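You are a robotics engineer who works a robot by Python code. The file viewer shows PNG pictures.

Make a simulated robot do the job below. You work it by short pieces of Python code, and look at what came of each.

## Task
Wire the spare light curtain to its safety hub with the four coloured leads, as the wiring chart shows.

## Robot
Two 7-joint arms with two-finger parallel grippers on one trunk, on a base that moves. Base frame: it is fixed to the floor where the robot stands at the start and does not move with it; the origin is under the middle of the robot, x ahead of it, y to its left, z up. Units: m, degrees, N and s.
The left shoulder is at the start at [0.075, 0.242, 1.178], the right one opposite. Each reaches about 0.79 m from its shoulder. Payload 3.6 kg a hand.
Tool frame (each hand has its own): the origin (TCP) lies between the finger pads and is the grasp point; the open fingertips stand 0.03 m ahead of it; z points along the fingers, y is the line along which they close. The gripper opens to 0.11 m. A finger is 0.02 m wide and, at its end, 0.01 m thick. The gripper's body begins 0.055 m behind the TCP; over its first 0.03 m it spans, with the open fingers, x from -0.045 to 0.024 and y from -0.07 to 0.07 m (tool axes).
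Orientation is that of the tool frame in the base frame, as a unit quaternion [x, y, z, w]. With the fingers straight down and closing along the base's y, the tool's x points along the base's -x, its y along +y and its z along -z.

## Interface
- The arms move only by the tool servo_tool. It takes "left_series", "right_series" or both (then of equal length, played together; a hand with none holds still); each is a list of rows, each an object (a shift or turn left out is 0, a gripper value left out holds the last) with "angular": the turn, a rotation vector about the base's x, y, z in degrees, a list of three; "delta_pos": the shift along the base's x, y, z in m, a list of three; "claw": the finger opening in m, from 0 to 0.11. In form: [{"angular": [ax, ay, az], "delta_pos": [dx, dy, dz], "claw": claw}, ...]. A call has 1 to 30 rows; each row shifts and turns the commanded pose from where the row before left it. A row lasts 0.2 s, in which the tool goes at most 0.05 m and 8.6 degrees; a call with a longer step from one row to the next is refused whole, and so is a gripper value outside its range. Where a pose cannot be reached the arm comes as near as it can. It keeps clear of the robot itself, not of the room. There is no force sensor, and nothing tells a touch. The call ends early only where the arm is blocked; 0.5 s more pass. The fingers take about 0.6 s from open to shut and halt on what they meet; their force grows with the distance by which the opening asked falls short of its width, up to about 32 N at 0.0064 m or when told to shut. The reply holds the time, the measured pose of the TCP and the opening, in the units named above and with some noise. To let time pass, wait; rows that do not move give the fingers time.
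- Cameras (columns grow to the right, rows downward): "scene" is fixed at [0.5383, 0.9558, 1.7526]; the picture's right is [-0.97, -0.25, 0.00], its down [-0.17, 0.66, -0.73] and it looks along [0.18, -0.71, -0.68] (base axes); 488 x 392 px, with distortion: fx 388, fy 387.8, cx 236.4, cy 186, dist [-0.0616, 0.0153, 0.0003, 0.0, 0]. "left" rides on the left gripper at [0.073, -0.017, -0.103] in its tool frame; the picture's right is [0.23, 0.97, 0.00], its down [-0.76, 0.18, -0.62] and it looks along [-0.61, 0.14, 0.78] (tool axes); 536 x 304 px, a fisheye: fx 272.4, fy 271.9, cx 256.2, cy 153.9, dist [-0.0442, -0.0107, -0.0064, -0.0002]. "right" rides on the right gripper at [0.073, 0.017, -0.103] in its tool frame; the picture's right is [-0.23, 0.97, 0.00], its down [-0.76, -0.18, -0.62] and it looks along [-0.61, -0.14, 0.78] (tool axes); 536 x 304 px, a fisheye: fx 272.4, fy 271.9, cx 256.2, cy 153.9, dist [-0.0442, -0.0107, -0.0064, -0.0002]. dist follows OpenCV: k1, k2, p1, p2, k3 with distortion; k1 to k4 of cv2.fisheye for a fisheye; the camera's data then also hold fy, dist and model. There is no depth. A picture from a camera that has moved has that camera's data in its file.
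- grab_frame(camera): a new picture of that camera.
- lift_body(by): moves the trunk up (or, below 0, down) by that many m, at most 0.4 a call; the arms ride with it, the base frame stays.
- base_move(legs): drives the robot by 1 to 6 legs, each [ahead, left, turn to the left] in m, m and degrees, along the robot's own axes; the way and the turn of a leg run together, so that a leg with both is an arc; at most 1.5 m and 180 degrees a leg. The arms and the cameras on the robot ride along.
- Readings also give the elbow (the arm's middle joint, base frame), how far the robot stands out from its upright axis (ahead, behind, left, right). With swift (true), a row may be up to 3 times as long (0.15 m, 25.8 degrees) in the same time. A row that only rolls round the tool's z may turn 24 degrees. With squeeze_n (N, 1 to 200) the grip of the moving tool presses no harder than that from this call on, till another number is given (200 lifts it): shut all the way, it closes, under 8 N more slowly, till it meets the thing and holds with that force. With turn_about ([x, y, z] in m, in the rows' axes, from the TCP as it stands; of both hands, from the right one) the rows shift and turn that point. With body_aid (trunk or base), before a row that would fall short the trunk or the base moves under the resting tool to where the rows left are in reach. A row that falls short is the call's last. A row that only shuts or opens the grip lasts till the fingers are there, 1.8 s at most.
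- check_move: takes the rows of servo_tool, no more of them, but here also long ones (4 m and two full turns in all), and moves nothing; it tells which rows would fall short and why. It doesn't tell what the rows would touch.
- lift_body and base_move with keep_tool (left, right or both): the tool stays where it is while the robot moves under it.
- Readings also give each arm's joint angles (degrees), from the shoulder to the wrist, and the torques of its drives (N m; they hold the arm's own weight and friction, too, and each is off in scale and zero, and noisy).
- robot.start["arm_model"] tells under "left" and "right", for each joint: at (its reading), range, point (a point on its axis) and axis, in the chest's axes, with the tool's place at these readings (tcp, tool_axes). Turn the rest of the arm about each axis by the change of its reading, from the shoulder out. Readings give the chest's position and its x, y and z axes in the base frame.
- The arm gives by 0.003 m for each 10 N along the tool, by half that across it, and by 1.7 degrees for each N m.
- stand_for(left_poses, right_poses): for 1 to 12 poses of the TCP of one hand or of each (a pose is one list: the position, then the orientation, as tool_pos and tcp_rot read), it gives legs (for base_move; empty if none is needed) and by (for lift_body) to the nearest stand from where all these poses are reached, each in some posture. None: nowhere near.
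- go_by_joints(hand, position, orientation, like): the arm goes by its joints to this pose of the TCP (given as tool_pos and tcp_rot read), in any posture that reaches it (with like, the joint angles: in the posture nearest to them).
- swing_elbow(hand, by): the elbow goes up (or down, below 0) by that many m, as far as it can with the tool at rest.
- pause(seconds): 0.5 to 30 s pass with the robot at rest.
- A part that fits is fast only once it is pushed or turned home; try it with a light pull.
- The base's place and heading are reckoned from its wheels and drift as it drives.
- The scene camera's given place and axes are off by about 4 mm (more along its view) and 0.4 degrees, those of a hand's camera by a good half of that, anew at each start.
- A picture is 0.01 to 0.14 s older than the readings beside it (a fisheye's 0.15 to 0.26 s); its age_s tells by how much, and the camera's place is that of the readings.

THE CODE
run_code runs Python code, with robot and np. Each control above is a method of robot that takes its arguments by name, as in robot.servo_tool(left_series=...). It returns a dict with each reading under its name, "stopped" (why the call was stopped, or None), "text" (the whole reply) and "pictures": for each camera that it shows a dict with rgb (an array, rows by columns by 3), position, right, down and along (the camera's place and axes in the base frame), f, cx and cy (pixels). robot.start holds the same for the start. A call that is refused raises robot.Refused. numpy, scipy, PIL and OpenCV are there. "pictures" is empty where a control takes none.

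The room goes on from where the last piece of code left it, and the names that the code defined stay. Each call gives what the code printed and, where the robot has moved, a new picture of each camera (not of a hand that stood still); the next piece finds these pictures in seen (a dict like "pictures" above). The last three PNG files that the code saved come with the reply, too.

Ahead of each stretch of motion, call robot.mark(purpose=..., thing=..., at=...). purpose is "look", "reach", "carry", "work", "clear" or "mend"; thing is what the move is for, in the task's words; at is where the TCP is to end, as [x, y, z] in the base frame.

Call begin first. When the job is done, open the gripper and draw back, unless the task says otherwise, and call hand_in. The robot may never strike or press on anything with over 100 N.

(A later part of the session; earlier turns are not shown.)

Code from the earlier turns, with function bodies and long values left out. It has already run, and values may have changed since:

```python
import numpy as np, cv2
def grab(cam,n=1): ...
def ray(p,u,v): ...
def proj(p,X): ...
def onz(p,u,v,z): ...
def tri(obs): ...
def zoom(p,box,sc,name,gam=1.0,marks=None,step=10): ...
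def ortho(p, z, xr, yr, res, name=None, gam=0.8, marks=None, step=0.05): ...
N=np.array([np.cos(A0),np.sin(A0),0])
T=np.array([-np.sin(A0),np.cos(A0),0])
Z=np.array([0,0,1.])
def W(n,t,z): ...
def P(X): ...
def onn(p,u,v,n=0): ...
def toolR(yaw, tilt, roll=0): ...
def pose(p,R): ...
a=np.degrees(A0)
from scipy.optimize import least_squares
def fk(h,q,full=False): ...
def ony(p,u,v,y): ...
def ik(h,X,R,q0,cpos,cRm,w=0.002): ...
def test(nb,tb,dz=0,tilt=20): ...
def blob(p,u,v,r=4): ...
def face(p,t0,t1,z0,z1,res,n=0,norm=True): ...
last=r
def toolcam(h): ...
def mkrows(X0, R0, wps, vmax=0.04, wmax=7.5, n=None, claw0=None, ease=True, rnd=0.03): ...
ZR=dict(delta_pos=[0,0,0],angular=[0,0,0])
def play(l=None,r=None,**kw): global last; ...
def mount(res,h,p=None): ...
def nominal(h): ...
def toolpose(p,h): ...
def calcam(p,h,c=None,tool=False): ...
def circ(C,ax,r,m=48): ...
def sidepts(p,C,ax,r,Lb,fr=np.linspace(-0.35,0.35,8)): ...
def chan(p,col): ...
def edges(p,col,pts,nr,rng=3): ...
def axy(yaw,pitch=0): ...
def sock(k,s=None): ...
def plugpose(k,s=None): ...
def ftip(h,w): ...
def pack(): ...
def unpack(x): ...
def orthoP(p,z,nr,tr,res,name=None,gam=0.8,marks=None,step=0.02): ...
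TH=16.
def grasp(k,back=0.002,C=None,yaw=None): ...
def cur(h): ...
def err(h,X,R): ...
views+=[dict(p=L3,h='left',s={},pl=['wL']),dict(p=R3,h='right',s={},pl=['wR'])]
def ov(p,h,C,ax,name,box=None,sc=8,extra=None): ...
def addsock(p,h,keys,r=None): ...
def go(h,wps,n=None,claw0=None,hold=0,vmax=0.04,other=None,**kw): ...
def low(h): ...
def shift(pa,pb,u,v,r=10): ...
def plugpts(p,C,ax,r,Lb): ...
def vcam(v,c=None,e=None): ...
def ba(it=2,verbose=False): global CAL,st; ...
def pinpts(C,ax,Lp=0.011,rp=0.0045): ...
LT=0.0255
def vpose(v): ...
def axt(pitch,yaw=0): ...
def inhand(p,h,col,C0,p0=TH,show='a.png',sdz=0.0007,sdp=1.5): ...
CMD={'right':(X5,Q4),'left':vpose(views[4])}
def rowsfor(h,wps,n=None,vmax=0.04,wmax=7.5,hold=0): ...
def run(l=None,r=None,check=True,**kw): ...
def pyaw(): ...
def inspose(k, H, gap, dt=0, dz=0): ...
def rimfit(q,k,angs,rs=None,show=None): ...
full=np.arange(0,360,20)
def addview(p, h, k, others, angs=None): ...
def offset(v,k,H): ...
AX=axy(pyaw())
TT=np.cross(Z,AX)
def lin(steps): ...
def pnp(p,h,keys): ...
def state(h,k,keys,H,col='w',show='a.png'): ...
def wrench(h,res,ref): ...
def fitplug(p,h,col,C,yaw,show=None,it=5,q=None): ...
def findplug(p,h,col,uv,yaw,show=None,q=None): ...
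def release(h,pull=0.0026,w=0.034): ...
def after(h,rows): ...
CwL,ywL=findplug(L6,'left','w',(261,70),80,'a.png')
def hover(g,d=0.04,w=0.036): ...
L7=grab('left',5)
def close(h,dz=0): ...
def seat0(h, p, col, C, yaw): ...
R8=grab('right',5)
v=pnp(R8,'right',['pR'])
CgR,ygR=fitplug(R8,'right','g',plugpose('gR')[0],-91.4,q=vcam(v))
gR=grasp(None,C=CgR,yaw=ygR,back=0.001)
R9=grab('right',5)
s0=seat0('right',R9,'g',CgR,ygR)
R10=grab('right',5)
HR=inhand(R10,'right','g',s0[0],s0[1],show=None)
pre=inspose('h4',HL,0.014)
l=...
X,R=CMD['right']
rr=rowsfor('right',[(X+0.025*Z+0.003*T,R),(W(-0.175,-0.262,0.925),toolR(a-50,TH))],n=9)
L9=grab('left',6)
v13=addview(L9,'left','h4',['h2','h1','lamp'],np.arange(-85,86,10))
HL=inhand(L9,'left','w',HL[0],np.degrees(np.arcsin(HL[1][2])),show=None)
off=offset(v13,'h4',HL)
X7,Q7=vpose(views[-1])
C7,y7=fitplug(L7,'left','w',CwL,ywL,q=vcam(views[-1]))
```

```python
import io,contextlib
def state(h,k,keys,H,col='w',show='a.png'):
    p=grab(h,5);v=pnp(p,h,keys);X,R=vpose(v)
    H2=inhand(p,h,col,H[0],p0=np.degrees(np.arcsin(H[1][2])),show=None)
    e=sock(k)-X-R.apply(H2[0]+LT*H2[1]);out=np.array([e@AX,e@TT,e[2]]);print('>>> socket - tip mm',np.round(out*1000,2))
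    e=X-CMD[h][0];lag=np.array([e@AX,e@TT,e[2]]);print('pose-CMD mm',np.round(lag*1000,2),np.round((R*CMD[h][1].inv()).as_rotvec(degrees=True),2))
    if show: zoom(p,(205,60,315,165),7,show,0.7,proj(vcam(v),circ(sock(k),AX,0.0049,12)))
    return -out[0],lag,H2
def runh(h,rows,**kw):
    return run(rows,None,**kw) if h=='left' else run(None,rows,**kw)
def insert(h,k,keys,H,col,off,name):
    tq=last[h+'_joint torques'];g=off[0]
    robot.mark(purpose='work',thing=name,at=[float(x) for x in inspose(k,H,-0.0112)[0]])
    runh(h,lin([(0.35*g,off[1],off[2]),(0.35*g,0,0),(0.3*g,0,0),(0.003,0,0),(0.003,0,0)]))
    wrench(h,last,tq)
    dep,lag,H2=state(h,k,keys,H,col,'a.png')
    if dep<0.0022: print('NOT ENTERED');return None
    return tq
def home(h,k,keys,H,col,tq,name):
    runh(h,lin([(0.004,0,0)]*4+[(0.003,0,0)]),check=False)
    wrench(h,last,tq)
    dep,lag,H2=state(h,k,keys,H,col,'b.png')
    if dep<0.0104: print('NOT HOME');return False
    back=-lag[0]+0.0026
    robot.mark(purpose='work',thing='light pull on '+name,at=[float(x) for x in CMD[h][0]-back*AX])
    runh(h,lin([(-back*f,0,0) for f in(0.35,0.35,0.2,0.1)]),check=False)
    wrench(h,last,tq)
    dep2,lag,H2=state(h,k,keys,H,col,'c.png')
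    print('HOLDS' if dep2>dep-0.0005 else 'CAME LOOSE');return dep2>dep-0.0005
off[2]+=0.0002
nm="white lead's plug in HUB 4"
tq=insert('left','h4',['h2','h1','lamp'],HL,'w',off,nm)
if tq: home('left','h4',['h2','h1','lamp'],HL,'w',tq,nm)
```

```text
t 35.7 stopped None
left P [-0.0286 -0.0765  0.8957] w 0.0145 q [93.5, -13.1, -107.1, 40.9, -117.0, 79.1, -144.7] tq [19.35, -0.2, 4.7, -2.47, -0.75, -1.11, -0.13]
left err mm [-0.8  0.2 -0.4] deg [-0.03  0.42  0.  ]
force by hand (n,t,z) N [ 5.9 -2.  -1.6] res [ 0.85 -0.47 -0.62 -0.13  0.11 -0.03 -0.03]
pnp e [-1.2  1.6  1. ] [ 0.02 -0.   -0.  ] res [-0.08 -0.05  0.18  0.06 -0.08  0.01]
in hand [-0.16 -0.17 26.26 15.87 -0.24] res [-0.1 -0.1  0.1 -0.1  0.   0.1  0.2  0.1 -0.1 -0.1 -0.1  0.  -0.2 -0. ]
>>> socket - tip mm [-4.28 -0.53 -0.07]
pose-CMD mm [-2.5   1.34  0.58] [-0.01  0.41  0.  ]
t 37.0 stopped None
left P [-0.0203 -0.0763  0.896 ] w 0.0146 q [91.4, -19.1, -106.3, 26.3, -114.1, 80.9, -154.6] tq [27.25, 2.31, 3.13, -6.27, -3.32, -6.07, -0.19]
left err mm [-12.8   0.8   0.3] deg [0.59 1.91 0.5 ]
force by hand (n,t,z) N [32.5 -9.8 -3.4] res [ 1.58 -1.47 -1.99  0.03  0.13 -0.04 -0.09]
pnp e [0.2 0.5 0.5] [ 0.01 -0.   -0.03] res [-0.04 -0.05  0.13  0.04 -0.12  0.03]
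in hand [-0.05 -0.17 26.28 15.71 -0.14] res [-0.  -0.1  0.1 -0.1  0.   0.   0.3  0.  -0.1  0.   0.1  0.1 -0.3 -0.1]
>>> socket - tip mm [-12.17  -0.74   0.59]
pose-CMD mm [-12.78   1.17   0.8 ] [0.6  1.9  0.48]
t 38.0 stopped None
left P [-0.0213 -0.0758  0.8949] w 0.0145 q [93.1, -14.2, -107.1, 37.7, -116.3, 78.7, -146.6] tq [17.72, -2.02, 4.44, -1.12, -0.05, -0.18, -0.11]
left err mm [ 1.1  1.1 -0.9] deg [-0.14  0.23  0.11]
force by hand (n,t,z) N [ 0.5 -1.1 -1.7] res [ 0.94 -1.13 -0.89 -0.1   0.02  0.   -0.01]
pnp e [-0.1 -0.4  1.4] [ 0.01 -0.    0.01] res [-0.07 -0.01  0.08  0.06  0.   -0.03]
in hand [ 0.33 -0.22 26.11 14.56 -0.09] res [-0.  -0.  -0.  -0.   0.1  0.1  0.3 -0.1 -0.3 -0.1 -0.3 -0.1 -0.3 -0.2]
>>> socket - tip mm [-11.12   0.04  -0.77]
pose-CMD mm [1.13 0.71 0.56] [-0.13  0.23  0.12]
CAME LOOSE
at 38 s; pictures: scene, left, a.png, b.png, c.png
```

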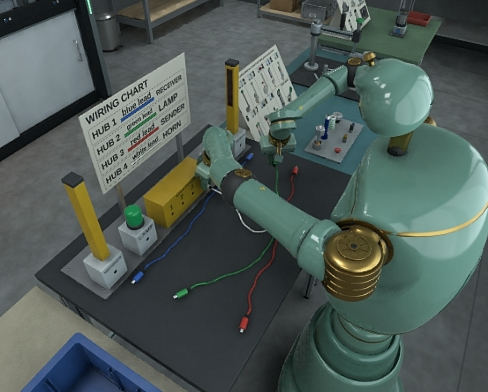

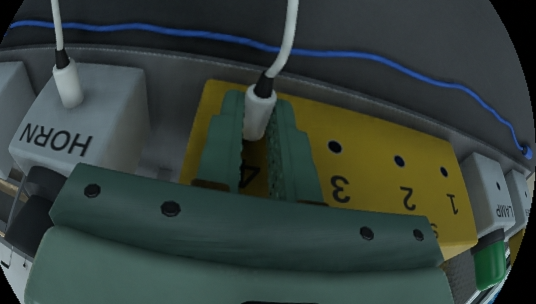

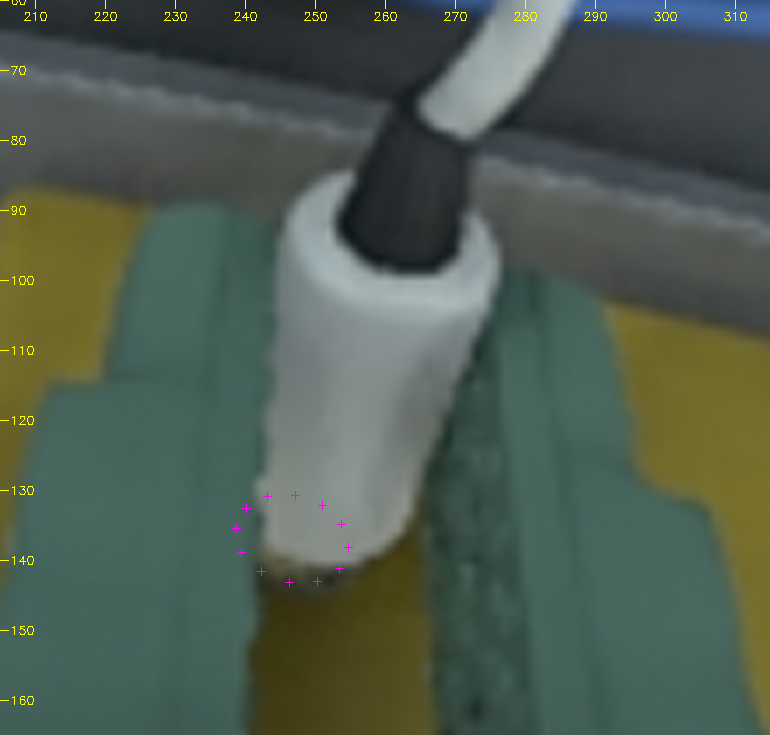

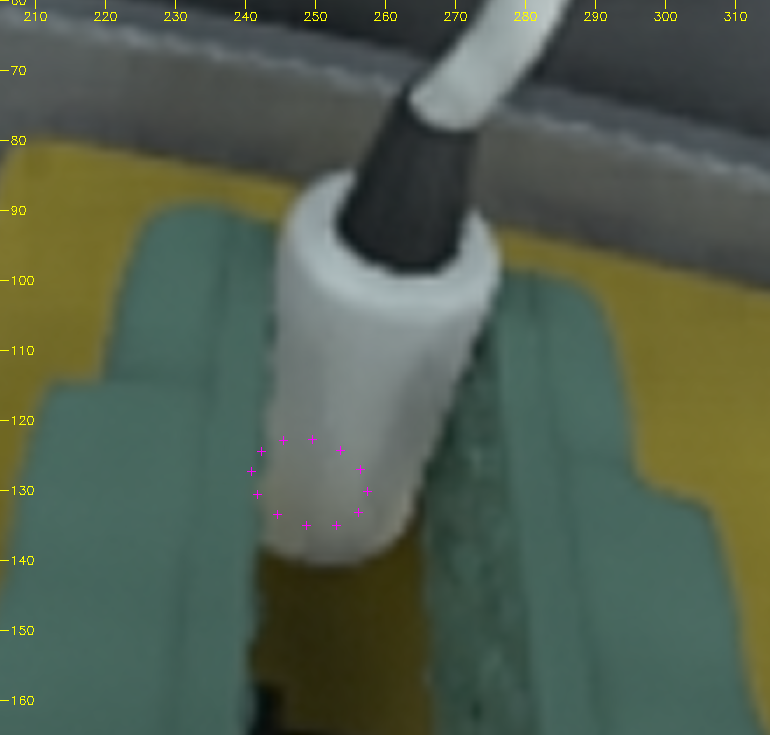

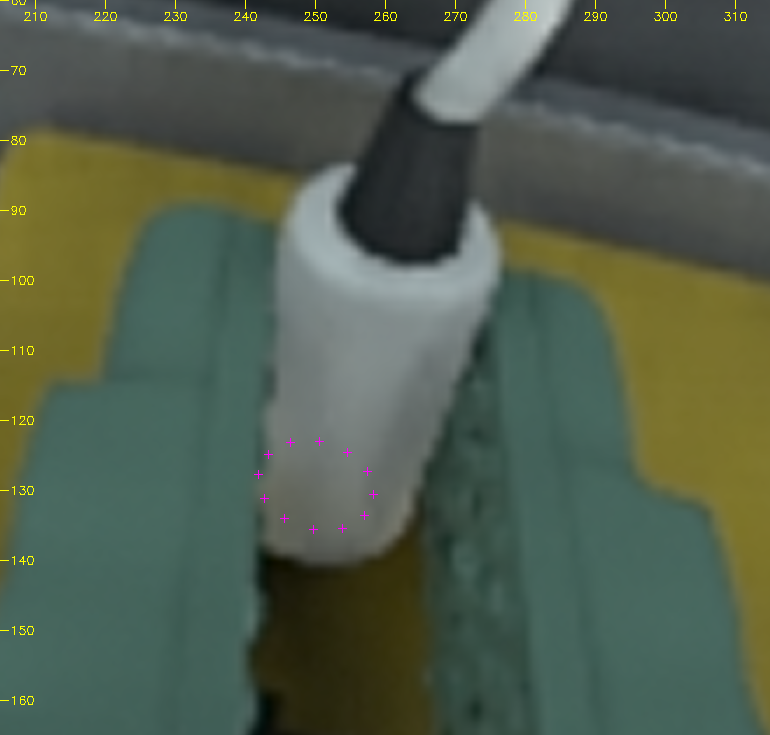

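```python
run(lin([(-0.0015,0,0),(-0.0015,0,0)]),None,check=False)
wrench('left',last,tq)
dep,lag,H2=state('left','h4',['h2','h1','lamp','h3'],HL,'w','c.png')
```

```text
t 38.6 stopped None
left P [-0.0217 -0.0756  0.8947] w 0.0145 q [93.3, -13.6, -107.2, 39.4, -116.9, 78.2, -145.2] tq [16.31, -2.39, 4.18, 0.63, 0.75, 0.93, -0.05]
left err mm [4.2 0.2 0.1] deg [-0.38 -0.39 -0.02]
force by hand (n,t,z) N [-6.1  0.8 -1.3] res [ 1.32 -0.63 -1.01  0.37  0.01 -0.04  0.05]
pnp e [-0.2  0.7  0.1] [ 0.04 -0.01 -0.05] res [-0.03  0.05  0.14 -0.01 -0.15  0.08  0.   -0.09]
in hand [ 0.4  -0.23 26.12 14.24 -0.06] res [ 0.   0.  -0.1 -0.   0.1  0.1  0.3 -0.1 -0.4 -0.1 -0.2 -0.  -0.4 -0.4]
>>> socket - tip mm [-11.01  -0.03  -0.82]
pose-CMD mm [3.82 0.89 0.12] [-0.34 -0.4  -0.07]
at 39 s; pictures: scene, c.png
```

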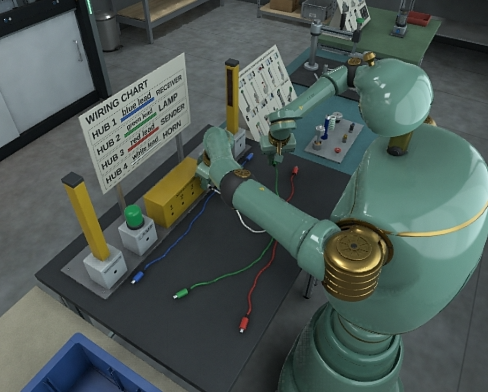

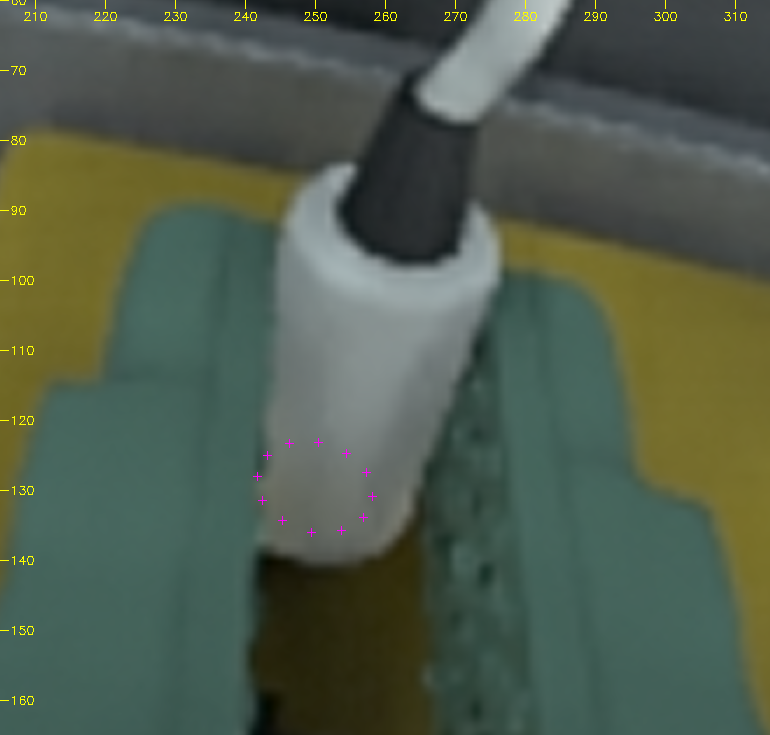

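```python
def letgo(h,pull,name,up=0.035):
    rel=release(h,pull);X,R,c=after(h,rel);zt=R.apply([0,0,1.])
    rel+=mkrows(X,R,[(X-up*zt,R)],n=2,ease=False)
    robot.mark(purpose='clear',thing=name,at=[float(x) for x in X-up*zt])
    runh(h,rel,check=False)
letgo('left',0.0035,nm)
L10=grab('left',5)
zoom(L10,(170,0,340,130),7,'b.png',0.7)
CbL,ybL=plugpose('bL')[0],88.9
gb=grasp(None,C=CbL-0.021*N,yaw=ybL,back=0.001)
hb=(gb[0]-0.045*gb[2],gb[1],0.064)
X,R=CMD['left']
l=rowsfor('left',[(W(-0.085,0.02,0.945),toolR(a+15,TH)),(W(-0.09,0.22,0.93),toolR(a+70,TH)),hb],vmax=0.04)
print(len(l),P(hb[0]))
robot.mark(purpose='reach',thing="blue lead's left plug",at=[float(x) for x in gb[0]])
run(l,None)
L11=grab('left',5);S2=grab('scene',5)
zoom(S2,(110,130,330,350),5,'a.png',0.8,step=20)
```

```text
t 39.9 stopped None
left P [-0.0306 -0.0756  0.9294] w 0.0338 q [98.1, -11.0, -106.8, 46.5, -116.1, 81.7, -143.4] tq [17.75, -0.61, 4.88, -1.63, -0.18, -0.08, -0.1]
left err mm [1.  0.3 0.8] deg [-0.24  0.13 -0.07]
15 [-0.0561  0.2825  0.8961]
t 43.3 stopped None
left P [-0.0565  0.284   0.8944] w 0.0637 q [99.3, 34.0, -110.5, 74.7, -126.2, 97.1, -77.6] tq [17.95, -0.36, 6.13, -0.73, -0.14, 0.12, -0.01]
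left err mm [-0.3  2.7  0.6] deg [-0.2  -0.1  -0.27]
at 43 s; pictures: scene, left, b.png, a.png
```

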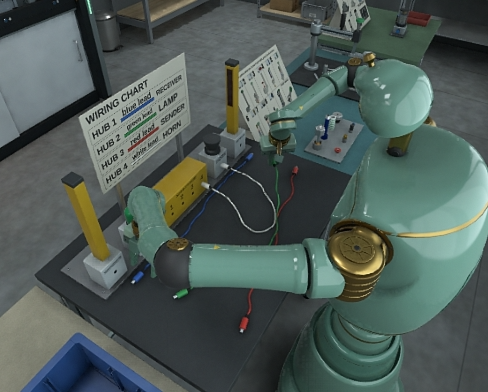

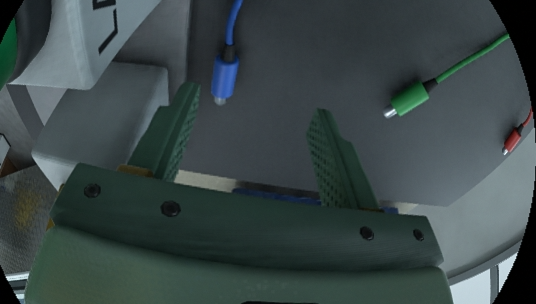

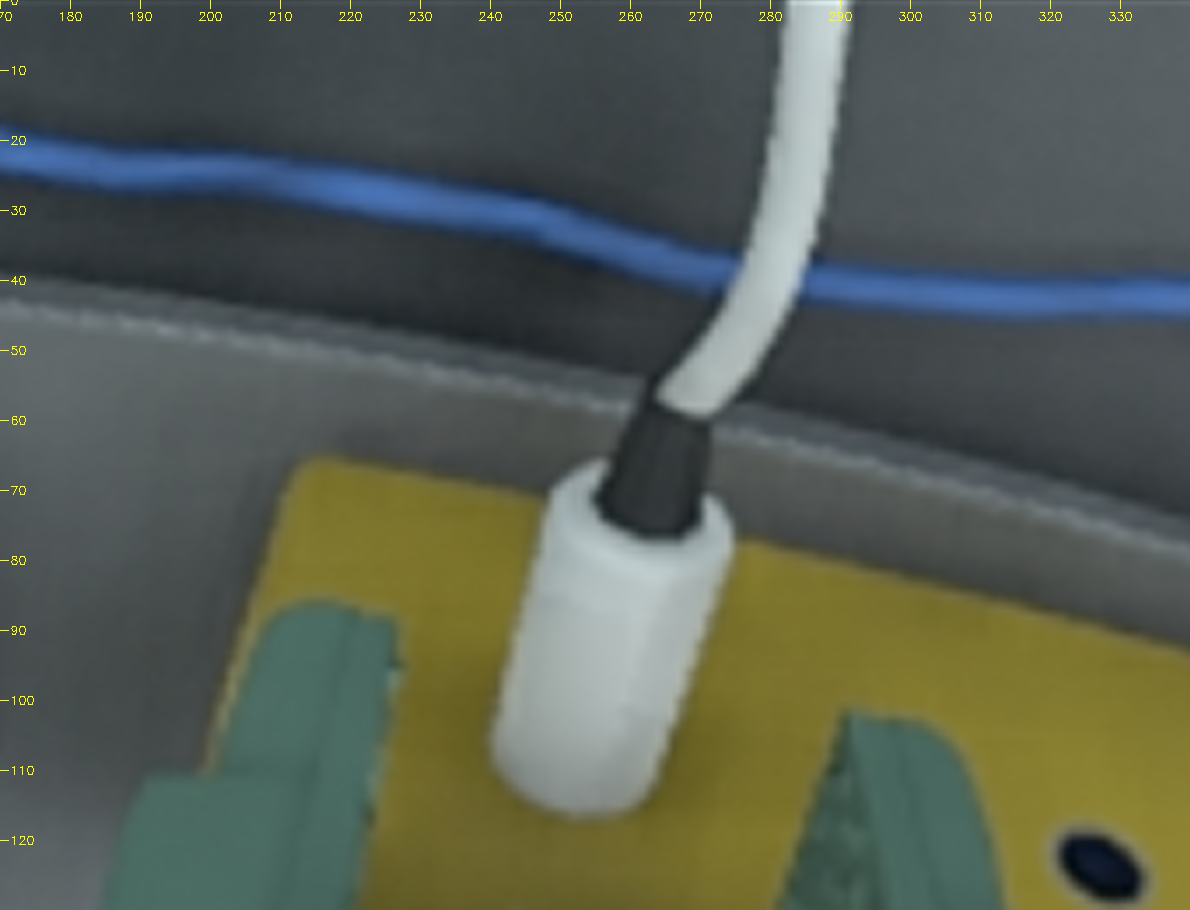

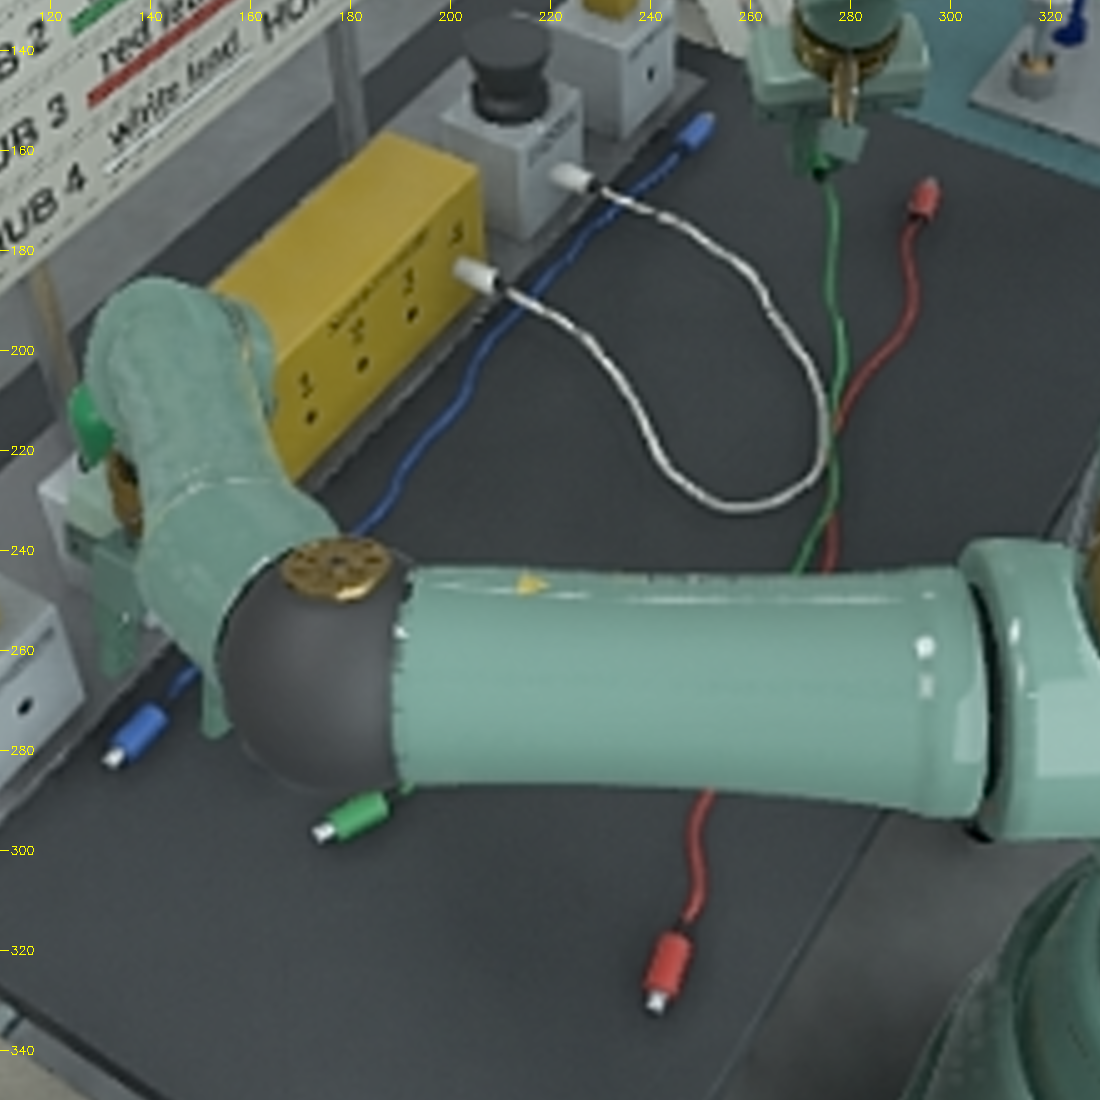

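```python
q=calcam(L11,'left')
Cb,yb=fitplug(L11,'left','b',CbL,ybL,'a.png')
X,R=toolpose(L11,'left');print('plug in tool',R.inv().apply(Cb-X)*1000,'plug vs map',(P(Cb)-P(CbL))*1000)
Cg,yg=findplug(L11,'left','g',(409,98),55,'b.png')
R11=grab('right',5);HR=inhand(R11,'right','g',HR[0],np.degrees(np.arcsin(HR[1][2])),show=None)
```

```text
plug b [-0.0336  0.3051 88.9922] res [ 0.1  0.  -0.1  0.1 -0.   0.1 -0.1 -0.   0.1 -0.  -0.1  0.   0.1  0.2 -0.2  0.  -0.1 -0.2  0.   0.  -0.2  0.1  0.1 -0.4]
plug in tool [ -0.8765 -22.1799  71.6876] plug vs map [1.1383 2.0539 0.    ]
plug g [-0.1723  0.2839 62.7256] res [ 0.1  0.   0.1  0.1  0.1  0.  -0.   0.   0.1  0.2  0.  -0.1  0.3  0.2  0.1  0.  -0.6 -1.  -0.8 -0.5 -1.1 -1.6 -1.3 -0.5]
in hand [-0.9   0.31 25.65 15.21  0.23] res [ 0.1  0.  -0.2 -0.   0.1  0.1  0.3  0.2 -0.1 -0.1 -0.6 -0.3  0.3  0.2]
at 43 s; pictures: a.png, b.png
```

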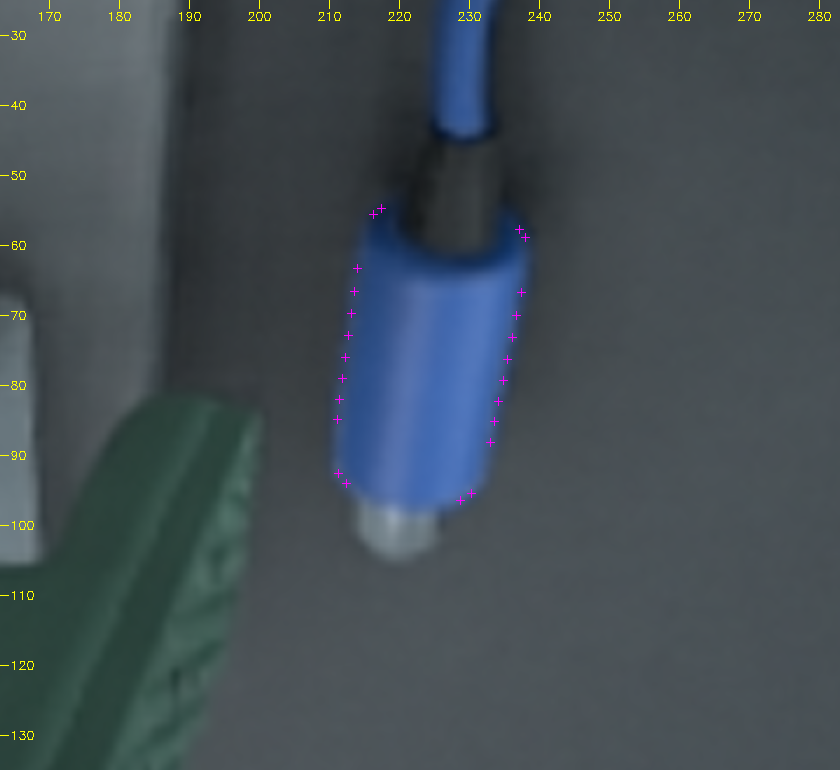

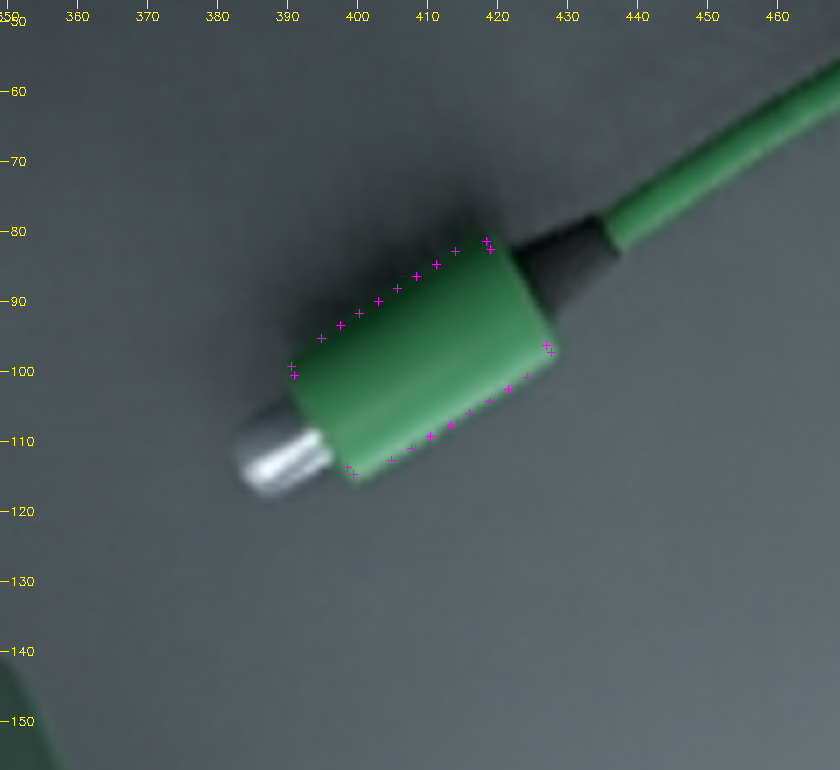

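```python
pre=inspose('h2',HR,0.014)
rr=rowsfor('right',[(W(-0.11,-0.15,0.96),toolR(a-22,TH)),(W(-0.08,0.01,0.935),toolR(a-3,TH)),(inspose('h2',HR,0.026)[0]+0.004*Z,pre[1]),pre],vmax=0.035)
print(len(rr))
robot.mark(purpose='carry',thing="green lead's plug to HUB 2",at=[float(x) for x in pre[0]])
run(None,rr)
R12=grab('right',6)
HR=inhand(R12,'right','g',HR[0],np.degrees(np.arcsin(HR[1][2])),show='a.png')
```

```text
13
t 46.5 stopped None
right P [-0.0477  0.0306  0.894 ] w 0.0144 q [95.3, -4.3, -106.3, 57.7, -121.2, 80.3, -136.2] tq [18.12, -0.18, 5.13, -0.77, -0.23, -0.14, -0.05]
right err mm [-1.6 -1.9  1.5] deg [ 0.31  0.33 -0.05]
in hand [-0.82  0.35 25.9  14.91 -0.2 ] res [ 0.2  0.1  0.   0.1 -0.1 -0.1  0.2 -0.2  0.1 -0.  -0.4 -0.3  0.5  0.4]
at 47 s; pictures: scene, right, a.png
```

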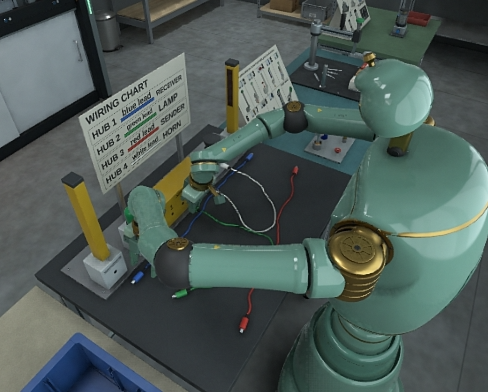

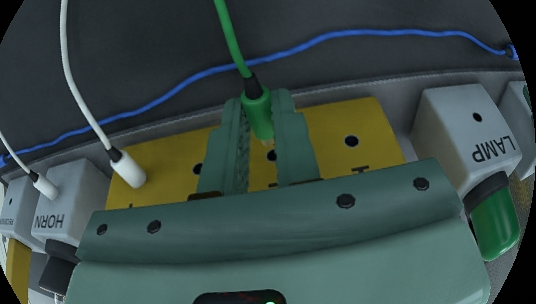

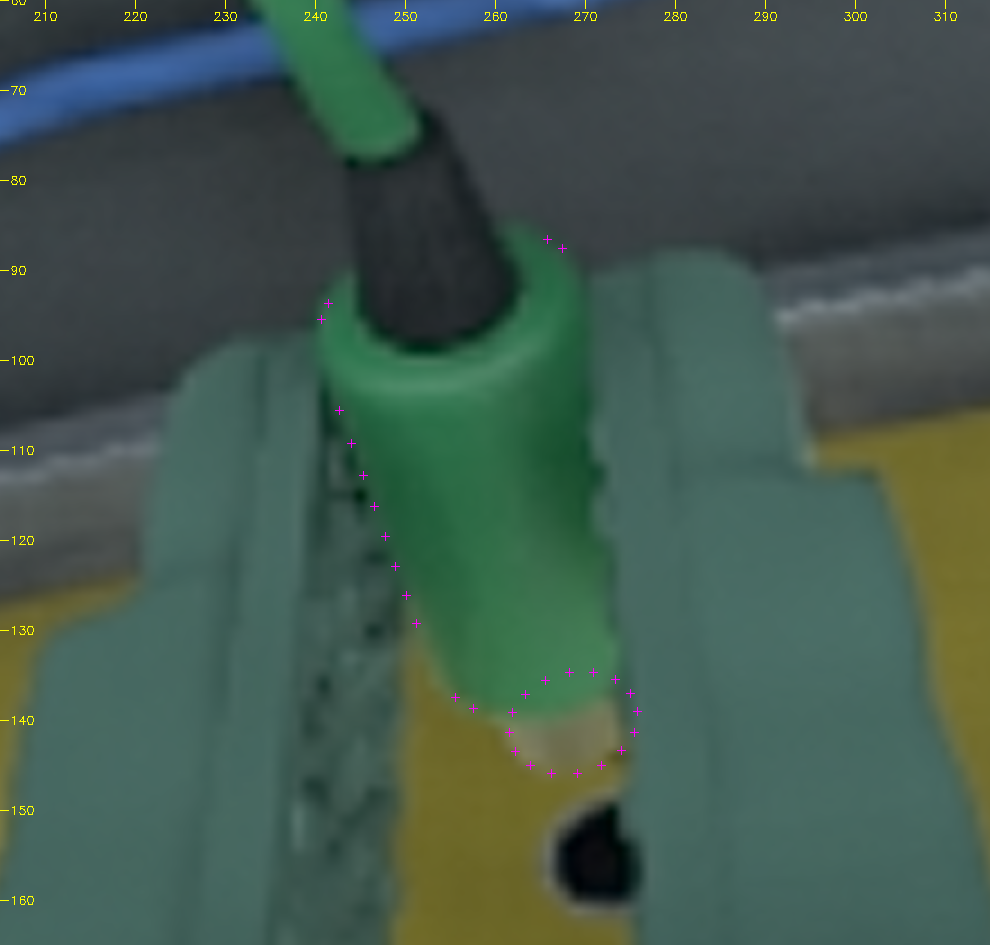

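```python
def pnp(p,h,keys,verbose=True):
    v=dict(p=p,h=h,s={},pl=[],e=np.zeros(6));q=vcam(v)
    halfs=np.arange(100,265,10) if h=='right' else np.arange(-85,86,10)
    f=lambda e:np.r_[np.concatenate([(proj(vcam(v,None,e),sock(k))-uv)/0.1 for k,uv in v['s'].items()]),e[:3]/0.0008,e[3:]/0.0007]
    for it in range(2):
        with contextlib.redirect_stdout(io.StringIO()):
            for o in keys:
                if o.endswith('*'): v['s'][o[:-1]]=rimfit(q,o[:-1],halfs,0.0048)
                else: v['s'][o]=rimfit(q,o,full,0.0049)
        sol=least_squares(f,np.zeros(6),x_scale=0.001);v['e']=sol.x;q=vcam(v)
    print('pnp e',np.round(sol.x[:3]*1000,1),np.round(np.degrees(sol.x[3:]),2),'res',np.round(sol.fun[:-6]*0.1,2))
    return v
HR=(np.array([-0.00085,0.0002,0.0257]),axt(15.1))
v=pnp(R12,'right',['h2*','h1','lamp','h3*'])
off=offset(v,'h2',HR)
zoom(R12,(170,110,380,190),5,'a.png',0.7,proj(vcam(v),np.vstack([circ(sock(k),AX,0.0049,12) for k in('h1','h2','h3')])))
```

```text
pnp e [ 0.   2.  -0.2] [ 0.02 -0.   -0.05] res [-0.11 -0.04  0.2  -0.09 -0.11  0.13 -0.02  0.02]
socket - tip: gap,t,z mm [16.33  0.23 -1.02] plug yaw,pitch err -0.09 -0.3 pose-CMD [-2.1  0.   1.3]
at 47 s; pictures: a.png
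```

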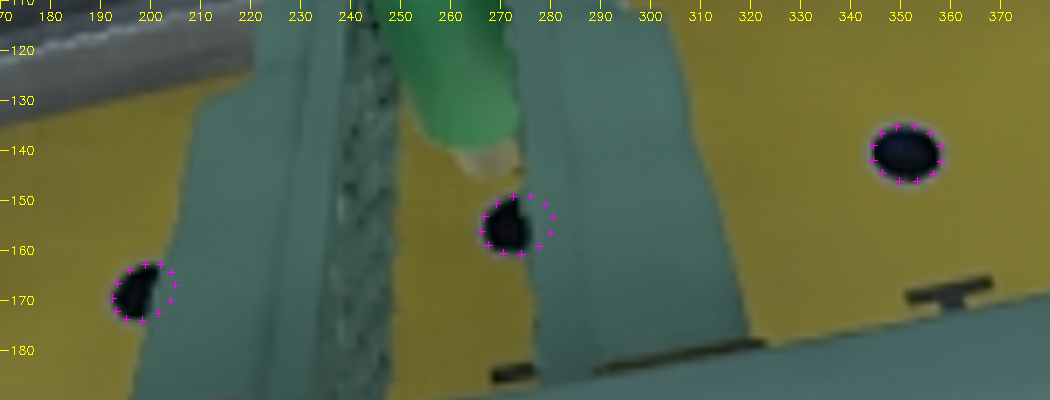

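```python
def approach(h,k,keys,H,off,name,to=0.004):
    g=off[0]-to
    robot.mark(purpose='work',thing=name,at=[float(x) for x in inspose(k,H,-0.0112)[0]])
    runh(h,lin([(0.45*g,off[1],off[2]),(0.35*g,0,0),(0.2*g,0,0)]))
    p=grab(h,5);v=pnp(p,h,keys);X,R=vpose(v);e=sock(k)-X-R.apply(H[0]+LT*H[1]);out=np.array([e@AX,e@TT,e[2]])
    print('socket - tip',np.round(out*1000,2),'pose-CMD',np.round((P(X)-P(CMD[h][0]))*1000,1))
    return out
def enter(h,k,keys,H,col,off):
    tq=last[h+'_joint torques'];g=off[0]
    runh(h,lin([(0.4*g,off[1],off[2]),(0.6*g,0,0),(0.003,0,0),(0.003,0,0)]),check=False)
    wrench(h,last,tq)
    dep,lag,H2=state(h,k,keys,H,col,'a.png')
    if dep<0.0022: print('NOT ENTERED');return None
    return tq
def home(h,k,keys,H,col,tq,name,lag0=-0.0008):
    runh(h,lin([(0.004,0,0)]*4+[(0.003,0,0)]),check=False)
    wrench(h,last,tq)
    dep,lag,H2=state(h,k,keys,H,col,'b.png')
    if dep<0.0104: print('NOT HOME');return False
    back=-lag[0]+0.0036+max(0,dep-0.0112)
    robot.mark(purpose='work',thing='light pull on '+name,at=[float(x) for x in CMD[h][0]-back*AX])
    runh(h,lin([(-back*f,0,0) for f in(0.35,0.35,0.2,0.1)]),check=False)
    wrench(h,last,tq)
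    dep2,lag,H2=state(h,k,keys,H,col,'c.png')
    print('depth under pull',dep2);return lag
nm="green lead's plug in HUB 2";keys=['h1','lamp','h3*']
off=approach('right','h2',keys,HR,off,nm)
tq=None
if np.abs(off[1:]).max()<0.0015: tq=enter('right','h2',keys,HR,'g',off)
if tq: lag=home('right','h2',keys,HR,'g',tq,nm)
```

```text
t 47.4 stopped None
right P [-0.0352  0.0312  0.8947] w 0.0144 q [94.6, -6.2, -106.1, 52.1, -119.8, 80.0, -140.0] tq [18.88, -0.69, 4.79, -0.8, -0.26, -0.22, -0.03]
right err mm [-0.4  0.5  1.1] deg [ 0.37  0.39 -0.1 ]
pnp e [-2.7  0.1 -0.3] [-0.02  0.01 -0.04] res [ 0.16 -0.06 -0.13  0.05 -0.12  0.01]
socket - tip [4.89 0.17 0.49] pose-CMD [-3.  -0.2  0.8]
t 48.6 stopped None
right P [-0.0268  0.0341  0.8948] w 0.0144 q [94.0, -8.4, -105.8, 46.4, -118.4, 80.2, -143.9] tq [20.89, -0.6, 5.18, -2.51, -1.0, -1.39, -0.18]
right err mm [-4.7  0.3  0.3] deg [ 0.32  0.75 -0.15]
force by hand (n,t,z) N [6.4 2.3 0. ] res [ 0.04 -0.44 -0.06 -0.48  0.08  0.01 -0.15]
pnp e [ 0.6 -0.3  1. ] [ 0.03 -0.01 -0.09] res [ 0.13 -0.02 -0.12  0.12 -0.09 -0.06]
in hand [-0.99  0.41 25.81 14.36 -0.01] res [ 0.1 -0.   0.   0.3 -0.   0.   0.1  0.  -0.2 -0.  -0.7 -0.5  0.5  0.1]
>>> socket - tip mm [-4.97 -0.46 -0.56]
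pose-CMD mm [-4.03  0.15  1.32] [ 0.35  0.74 -0.24]
t 49.9 stopped None
right P [-0.0158  0.032   0.8949] w 0.0145 q [92.6, -12.1, -105.2, 36.3, -115.8, 80.9, -151.4] tq [25.59, 3.04, 3.38, -6.38, -3.51, -5.12, -0.13]
right err mm [-12.1   1.1   1.2] deg [0.76 1.89 0.17]
force by hand (n,t,z) N [28.5  6.3 -5.7] res [ 1.09 -0.93 -0.96 -0.26  0.12 -0.03 -0.1 ]
pnp e [-2.6 -0.3  0.1] [-0.03  0.01 -0.1 ] res [ 0.27 -0.09 -0.27  0.12 -0.19  0.  ]
in hand [ 0.58  0.18 25.72 13.76 -0.14] res [ 0.1 -0.   0.2  0.1  0.2  0.1 -0.2 -0.1 -0.3  0.  -0.5 -0.4  0.1  0.1]
>>> socket - tip mm [-11.43  -0.07   0.17]
pose-CMD mm [-14.48  -0.13   1.3 ] [0.73 1.91 0.07]
t 50.9 stopped None
right P [-0.0189  0.0322  0.8923] w 0.0146 q [93.9, -8.1, -106.0, 46.2, -118.7, 78.6, -143.8] tq [16.82, -3.12, 4.23, 1.04, 1.11, 1.56, 0.0]
right err mm [ 4.3 -0.9  0.5] deg [ 0.19 -0.41  0.41]
force by hand (n,t,z) N [-10.5  -2.7   1.4] res [ 0.41 -0.95 -0.37 -0.34  0.01  0.03  0.03]
pnp e [-0.3  0.6 -0.4] [-0.02  0.01 -0.05] res [ 0.14 -0.04 -0.14  0.05 -0.08 -0.  ]
in hand [ 1.72  0.19 25.68 13.   -0.12] res [ 0.3 -0.   0.   0.2  0.2 -0.3 -0.2  0.2 -0.2 -0.2 -0.6 -0.7  0.2  0. ]
>>> socket - tip mm [-11.35  -0.09  -0.03]
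pose-CMD mm [ 3.84 -0.34  0.12] [ 0.17 -0.41  0.36]
depth under pull 0.011349690433371157
at 51 s; pictures: scene, right, a.png, b.png, c.png
```

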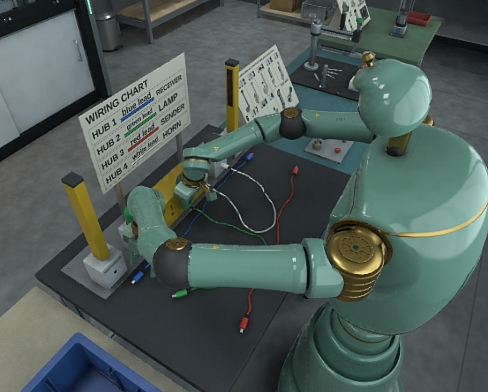

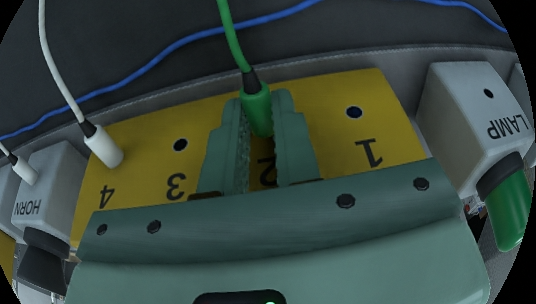

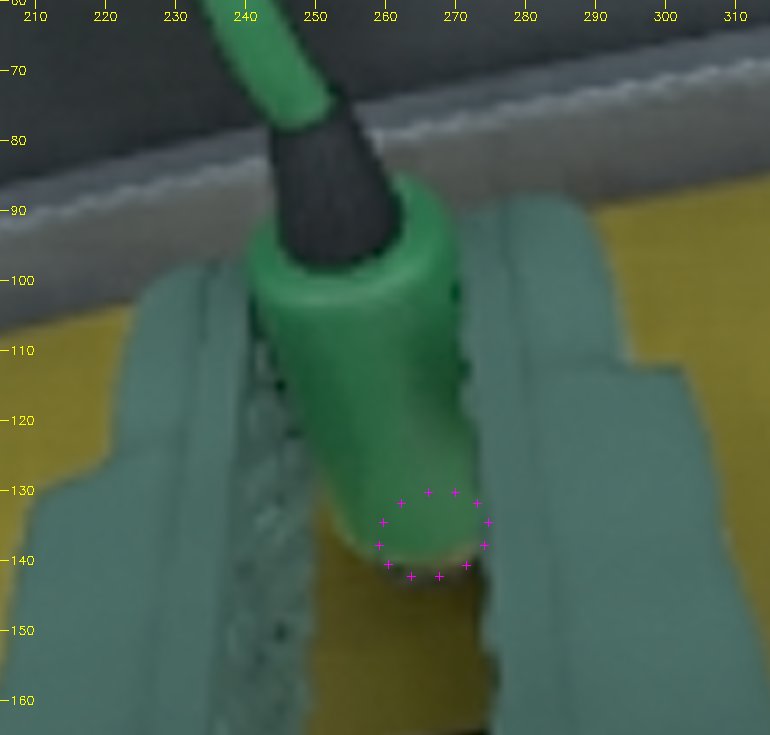

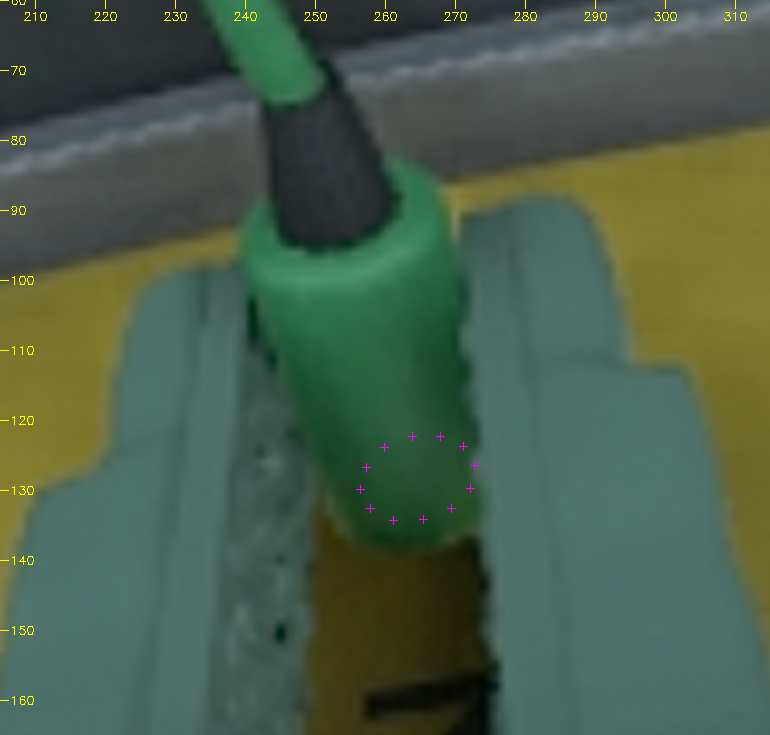

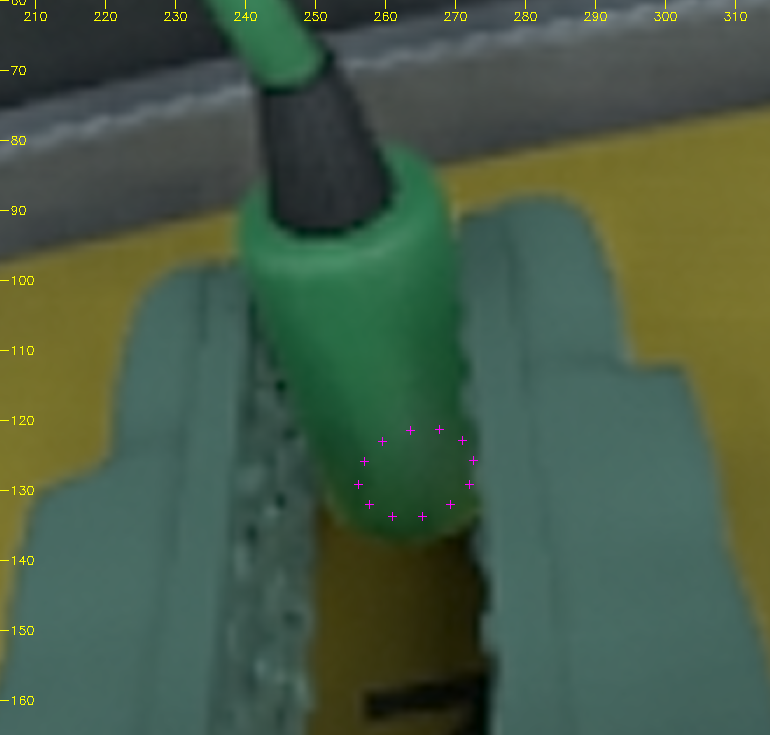

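```python
letgo('right',0.0045,nm)
R13=grab('right',4)
zoom(R13,(90,0,400,170),4,'b.png',0.7,step=20)
L12=grab('left',5)
Cb,yb=fitplug(L12,'left','b',CbL,ybL,'a.png')
X,R=toolpose(L12,'left');bt=R.inv().apply(Cb-X);print('plug in tool',bt*1000,'plug vs map',(P(Cb)-P(CbL))*1000,'pose-CMD',(P(X)-P(CMD['left'][0]))*1000)
```

```text
t 52.7 stopped None
right P [-0.0289  0.0322  0.9274] w 0.0341 q [98.5, -6.0, -105.8, 52.4, -117.8, 82.5, -142.0] tq [18.87, 0.05, 4.75, -1.12, -0.2, -0.07, -0.06]
right err mm [-1.7 -1.4 -0.3] deg [ 0.11 -0.01 -0.02]
plug b [-0.0349  0.3026 89.1026] res [ 0.2  0.1  0.1  0.   0.1  0.2  0.1  0.2 -0.   0.2  0.2  0.2 -0.   0.1  0.1  0.3  0.  -0.   0.1  0.1 -0.1  0.4  0.1 -0.1]
plug in tool [  0.6729 -21.6406  69.5257] plug vs map [-0.1579 -0.3979  0.    ] pose-CMD [-0.8555  2.1522 -1.0352]
at 53 s; pictures: scene, right, b.png, a.png
```

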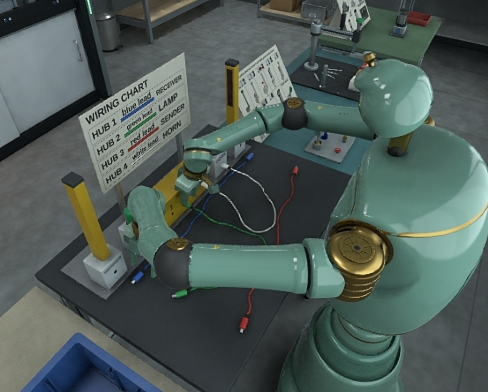

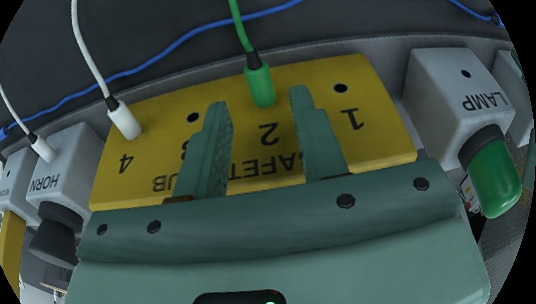

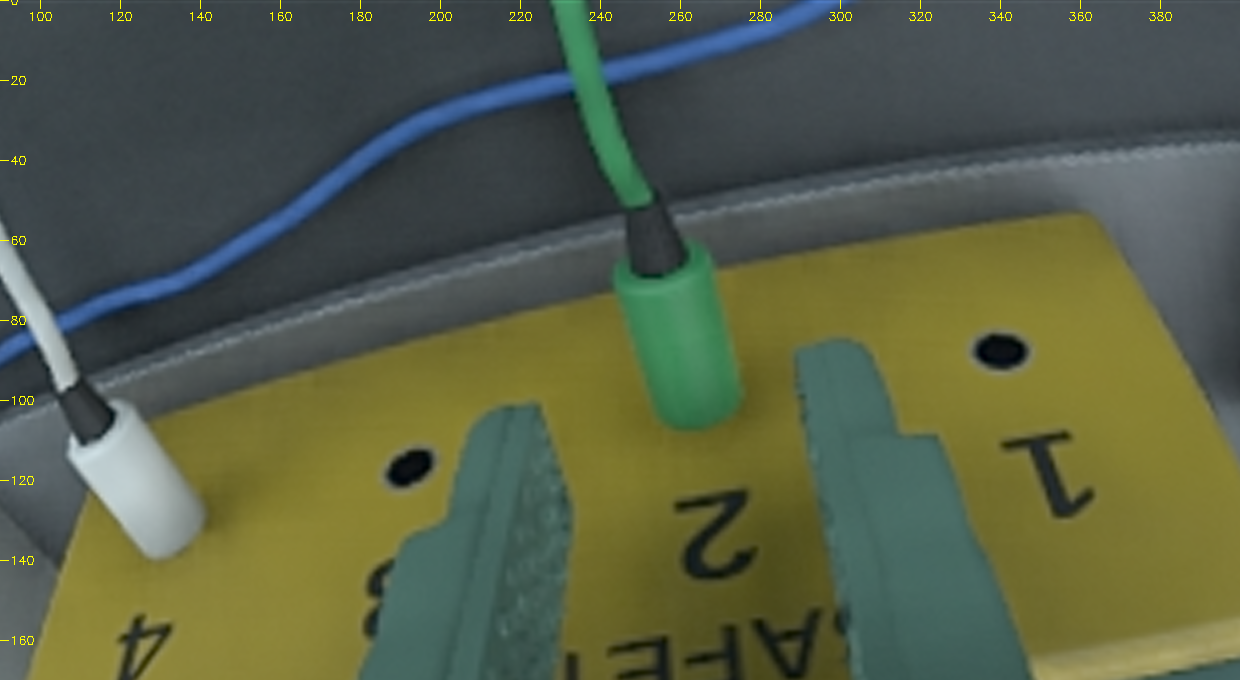

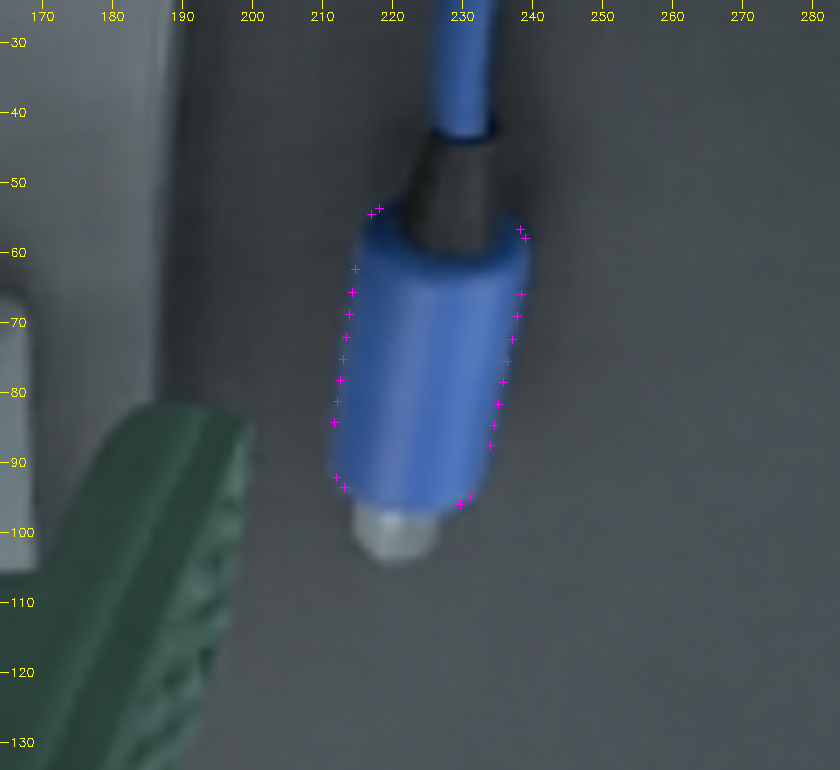

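```python
gb=grasp(None,C=CbL-0.0205*N-0.001*T,yaw=ybL,back=0.002)
l=rowsfor('left',[(gb[0],gb[1],0.064)],n=7)
CbR,ybR=plugpose('bR')[0],-90.8
gbR=grasp(None,C=CbR-0.021*N,yaw=ybR,back=0.002)
hbR=(gbR[0]-0.045*gbR[2],gbR[1],0.064)
rr=rowsfor('right',[(W(-0.085,-0.06,0.96),toolR(a-18,TH)),(W(-0.095,-0.24,0.945),toolR(a-72,TH)),hbR],vmax=0.04)
l=[ZR]*(len(rr)-len(l))+l
robot.mark(purpose='reach',thing="blue lead's plugs",at=[float(x) for x in gb[0]])
run(l,rr)
L13=grab('left',5);low('left')
s0=seat0('left',L13,'b',CbL,ybL)
zoom(L13,(130,40,350,200),5,'a.png',0.7,step=20)
```

```text
t 56.1 stopped None
left P [-0.0549  0.2924  0.8539] w 0.0637 q [93.7, 32.7, -110.2, 69.8, -126.5, 91.9, -77.0] tq [16.99, -0.01, 5.92, -1.11, -0.19, 0.0, -0.1]
right P [-0.0655 -0.3086  0.8957] w 0.0645 q [97.9, 35.3, -108.4, 75.6, -128.0, 98.5, -77.4] tq [17.5, -0.4, 5.61, -0.91, -0.22, -0.02, -0.11]
left err mm [ 0.9 -0.5  0.5] deg [-0.01  0.01 -0.23]
right err mm [ 0.3 -1.8 -0.7] deg [ 0.32 -0.22  0.17]
lowest finger corner above bench mm 1.685603779692728
plug b [-0.0343  0.3015 88.8475] res [ 0.2  0.2  0.3  0.2  0.2  0.1  0.1  0.1  0.3  0.1  0.2  0.3  0.4  0.5  0.2 -0.   0.   0.1  0.1  0.2 -0.2  0.3  0.4  0. ]
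seat before closing [ -2.2147 -19.9528  26.6816] [-0.9613  0.003   0.2755]
at 56 s; pictures: scene, right, left, a.png
```

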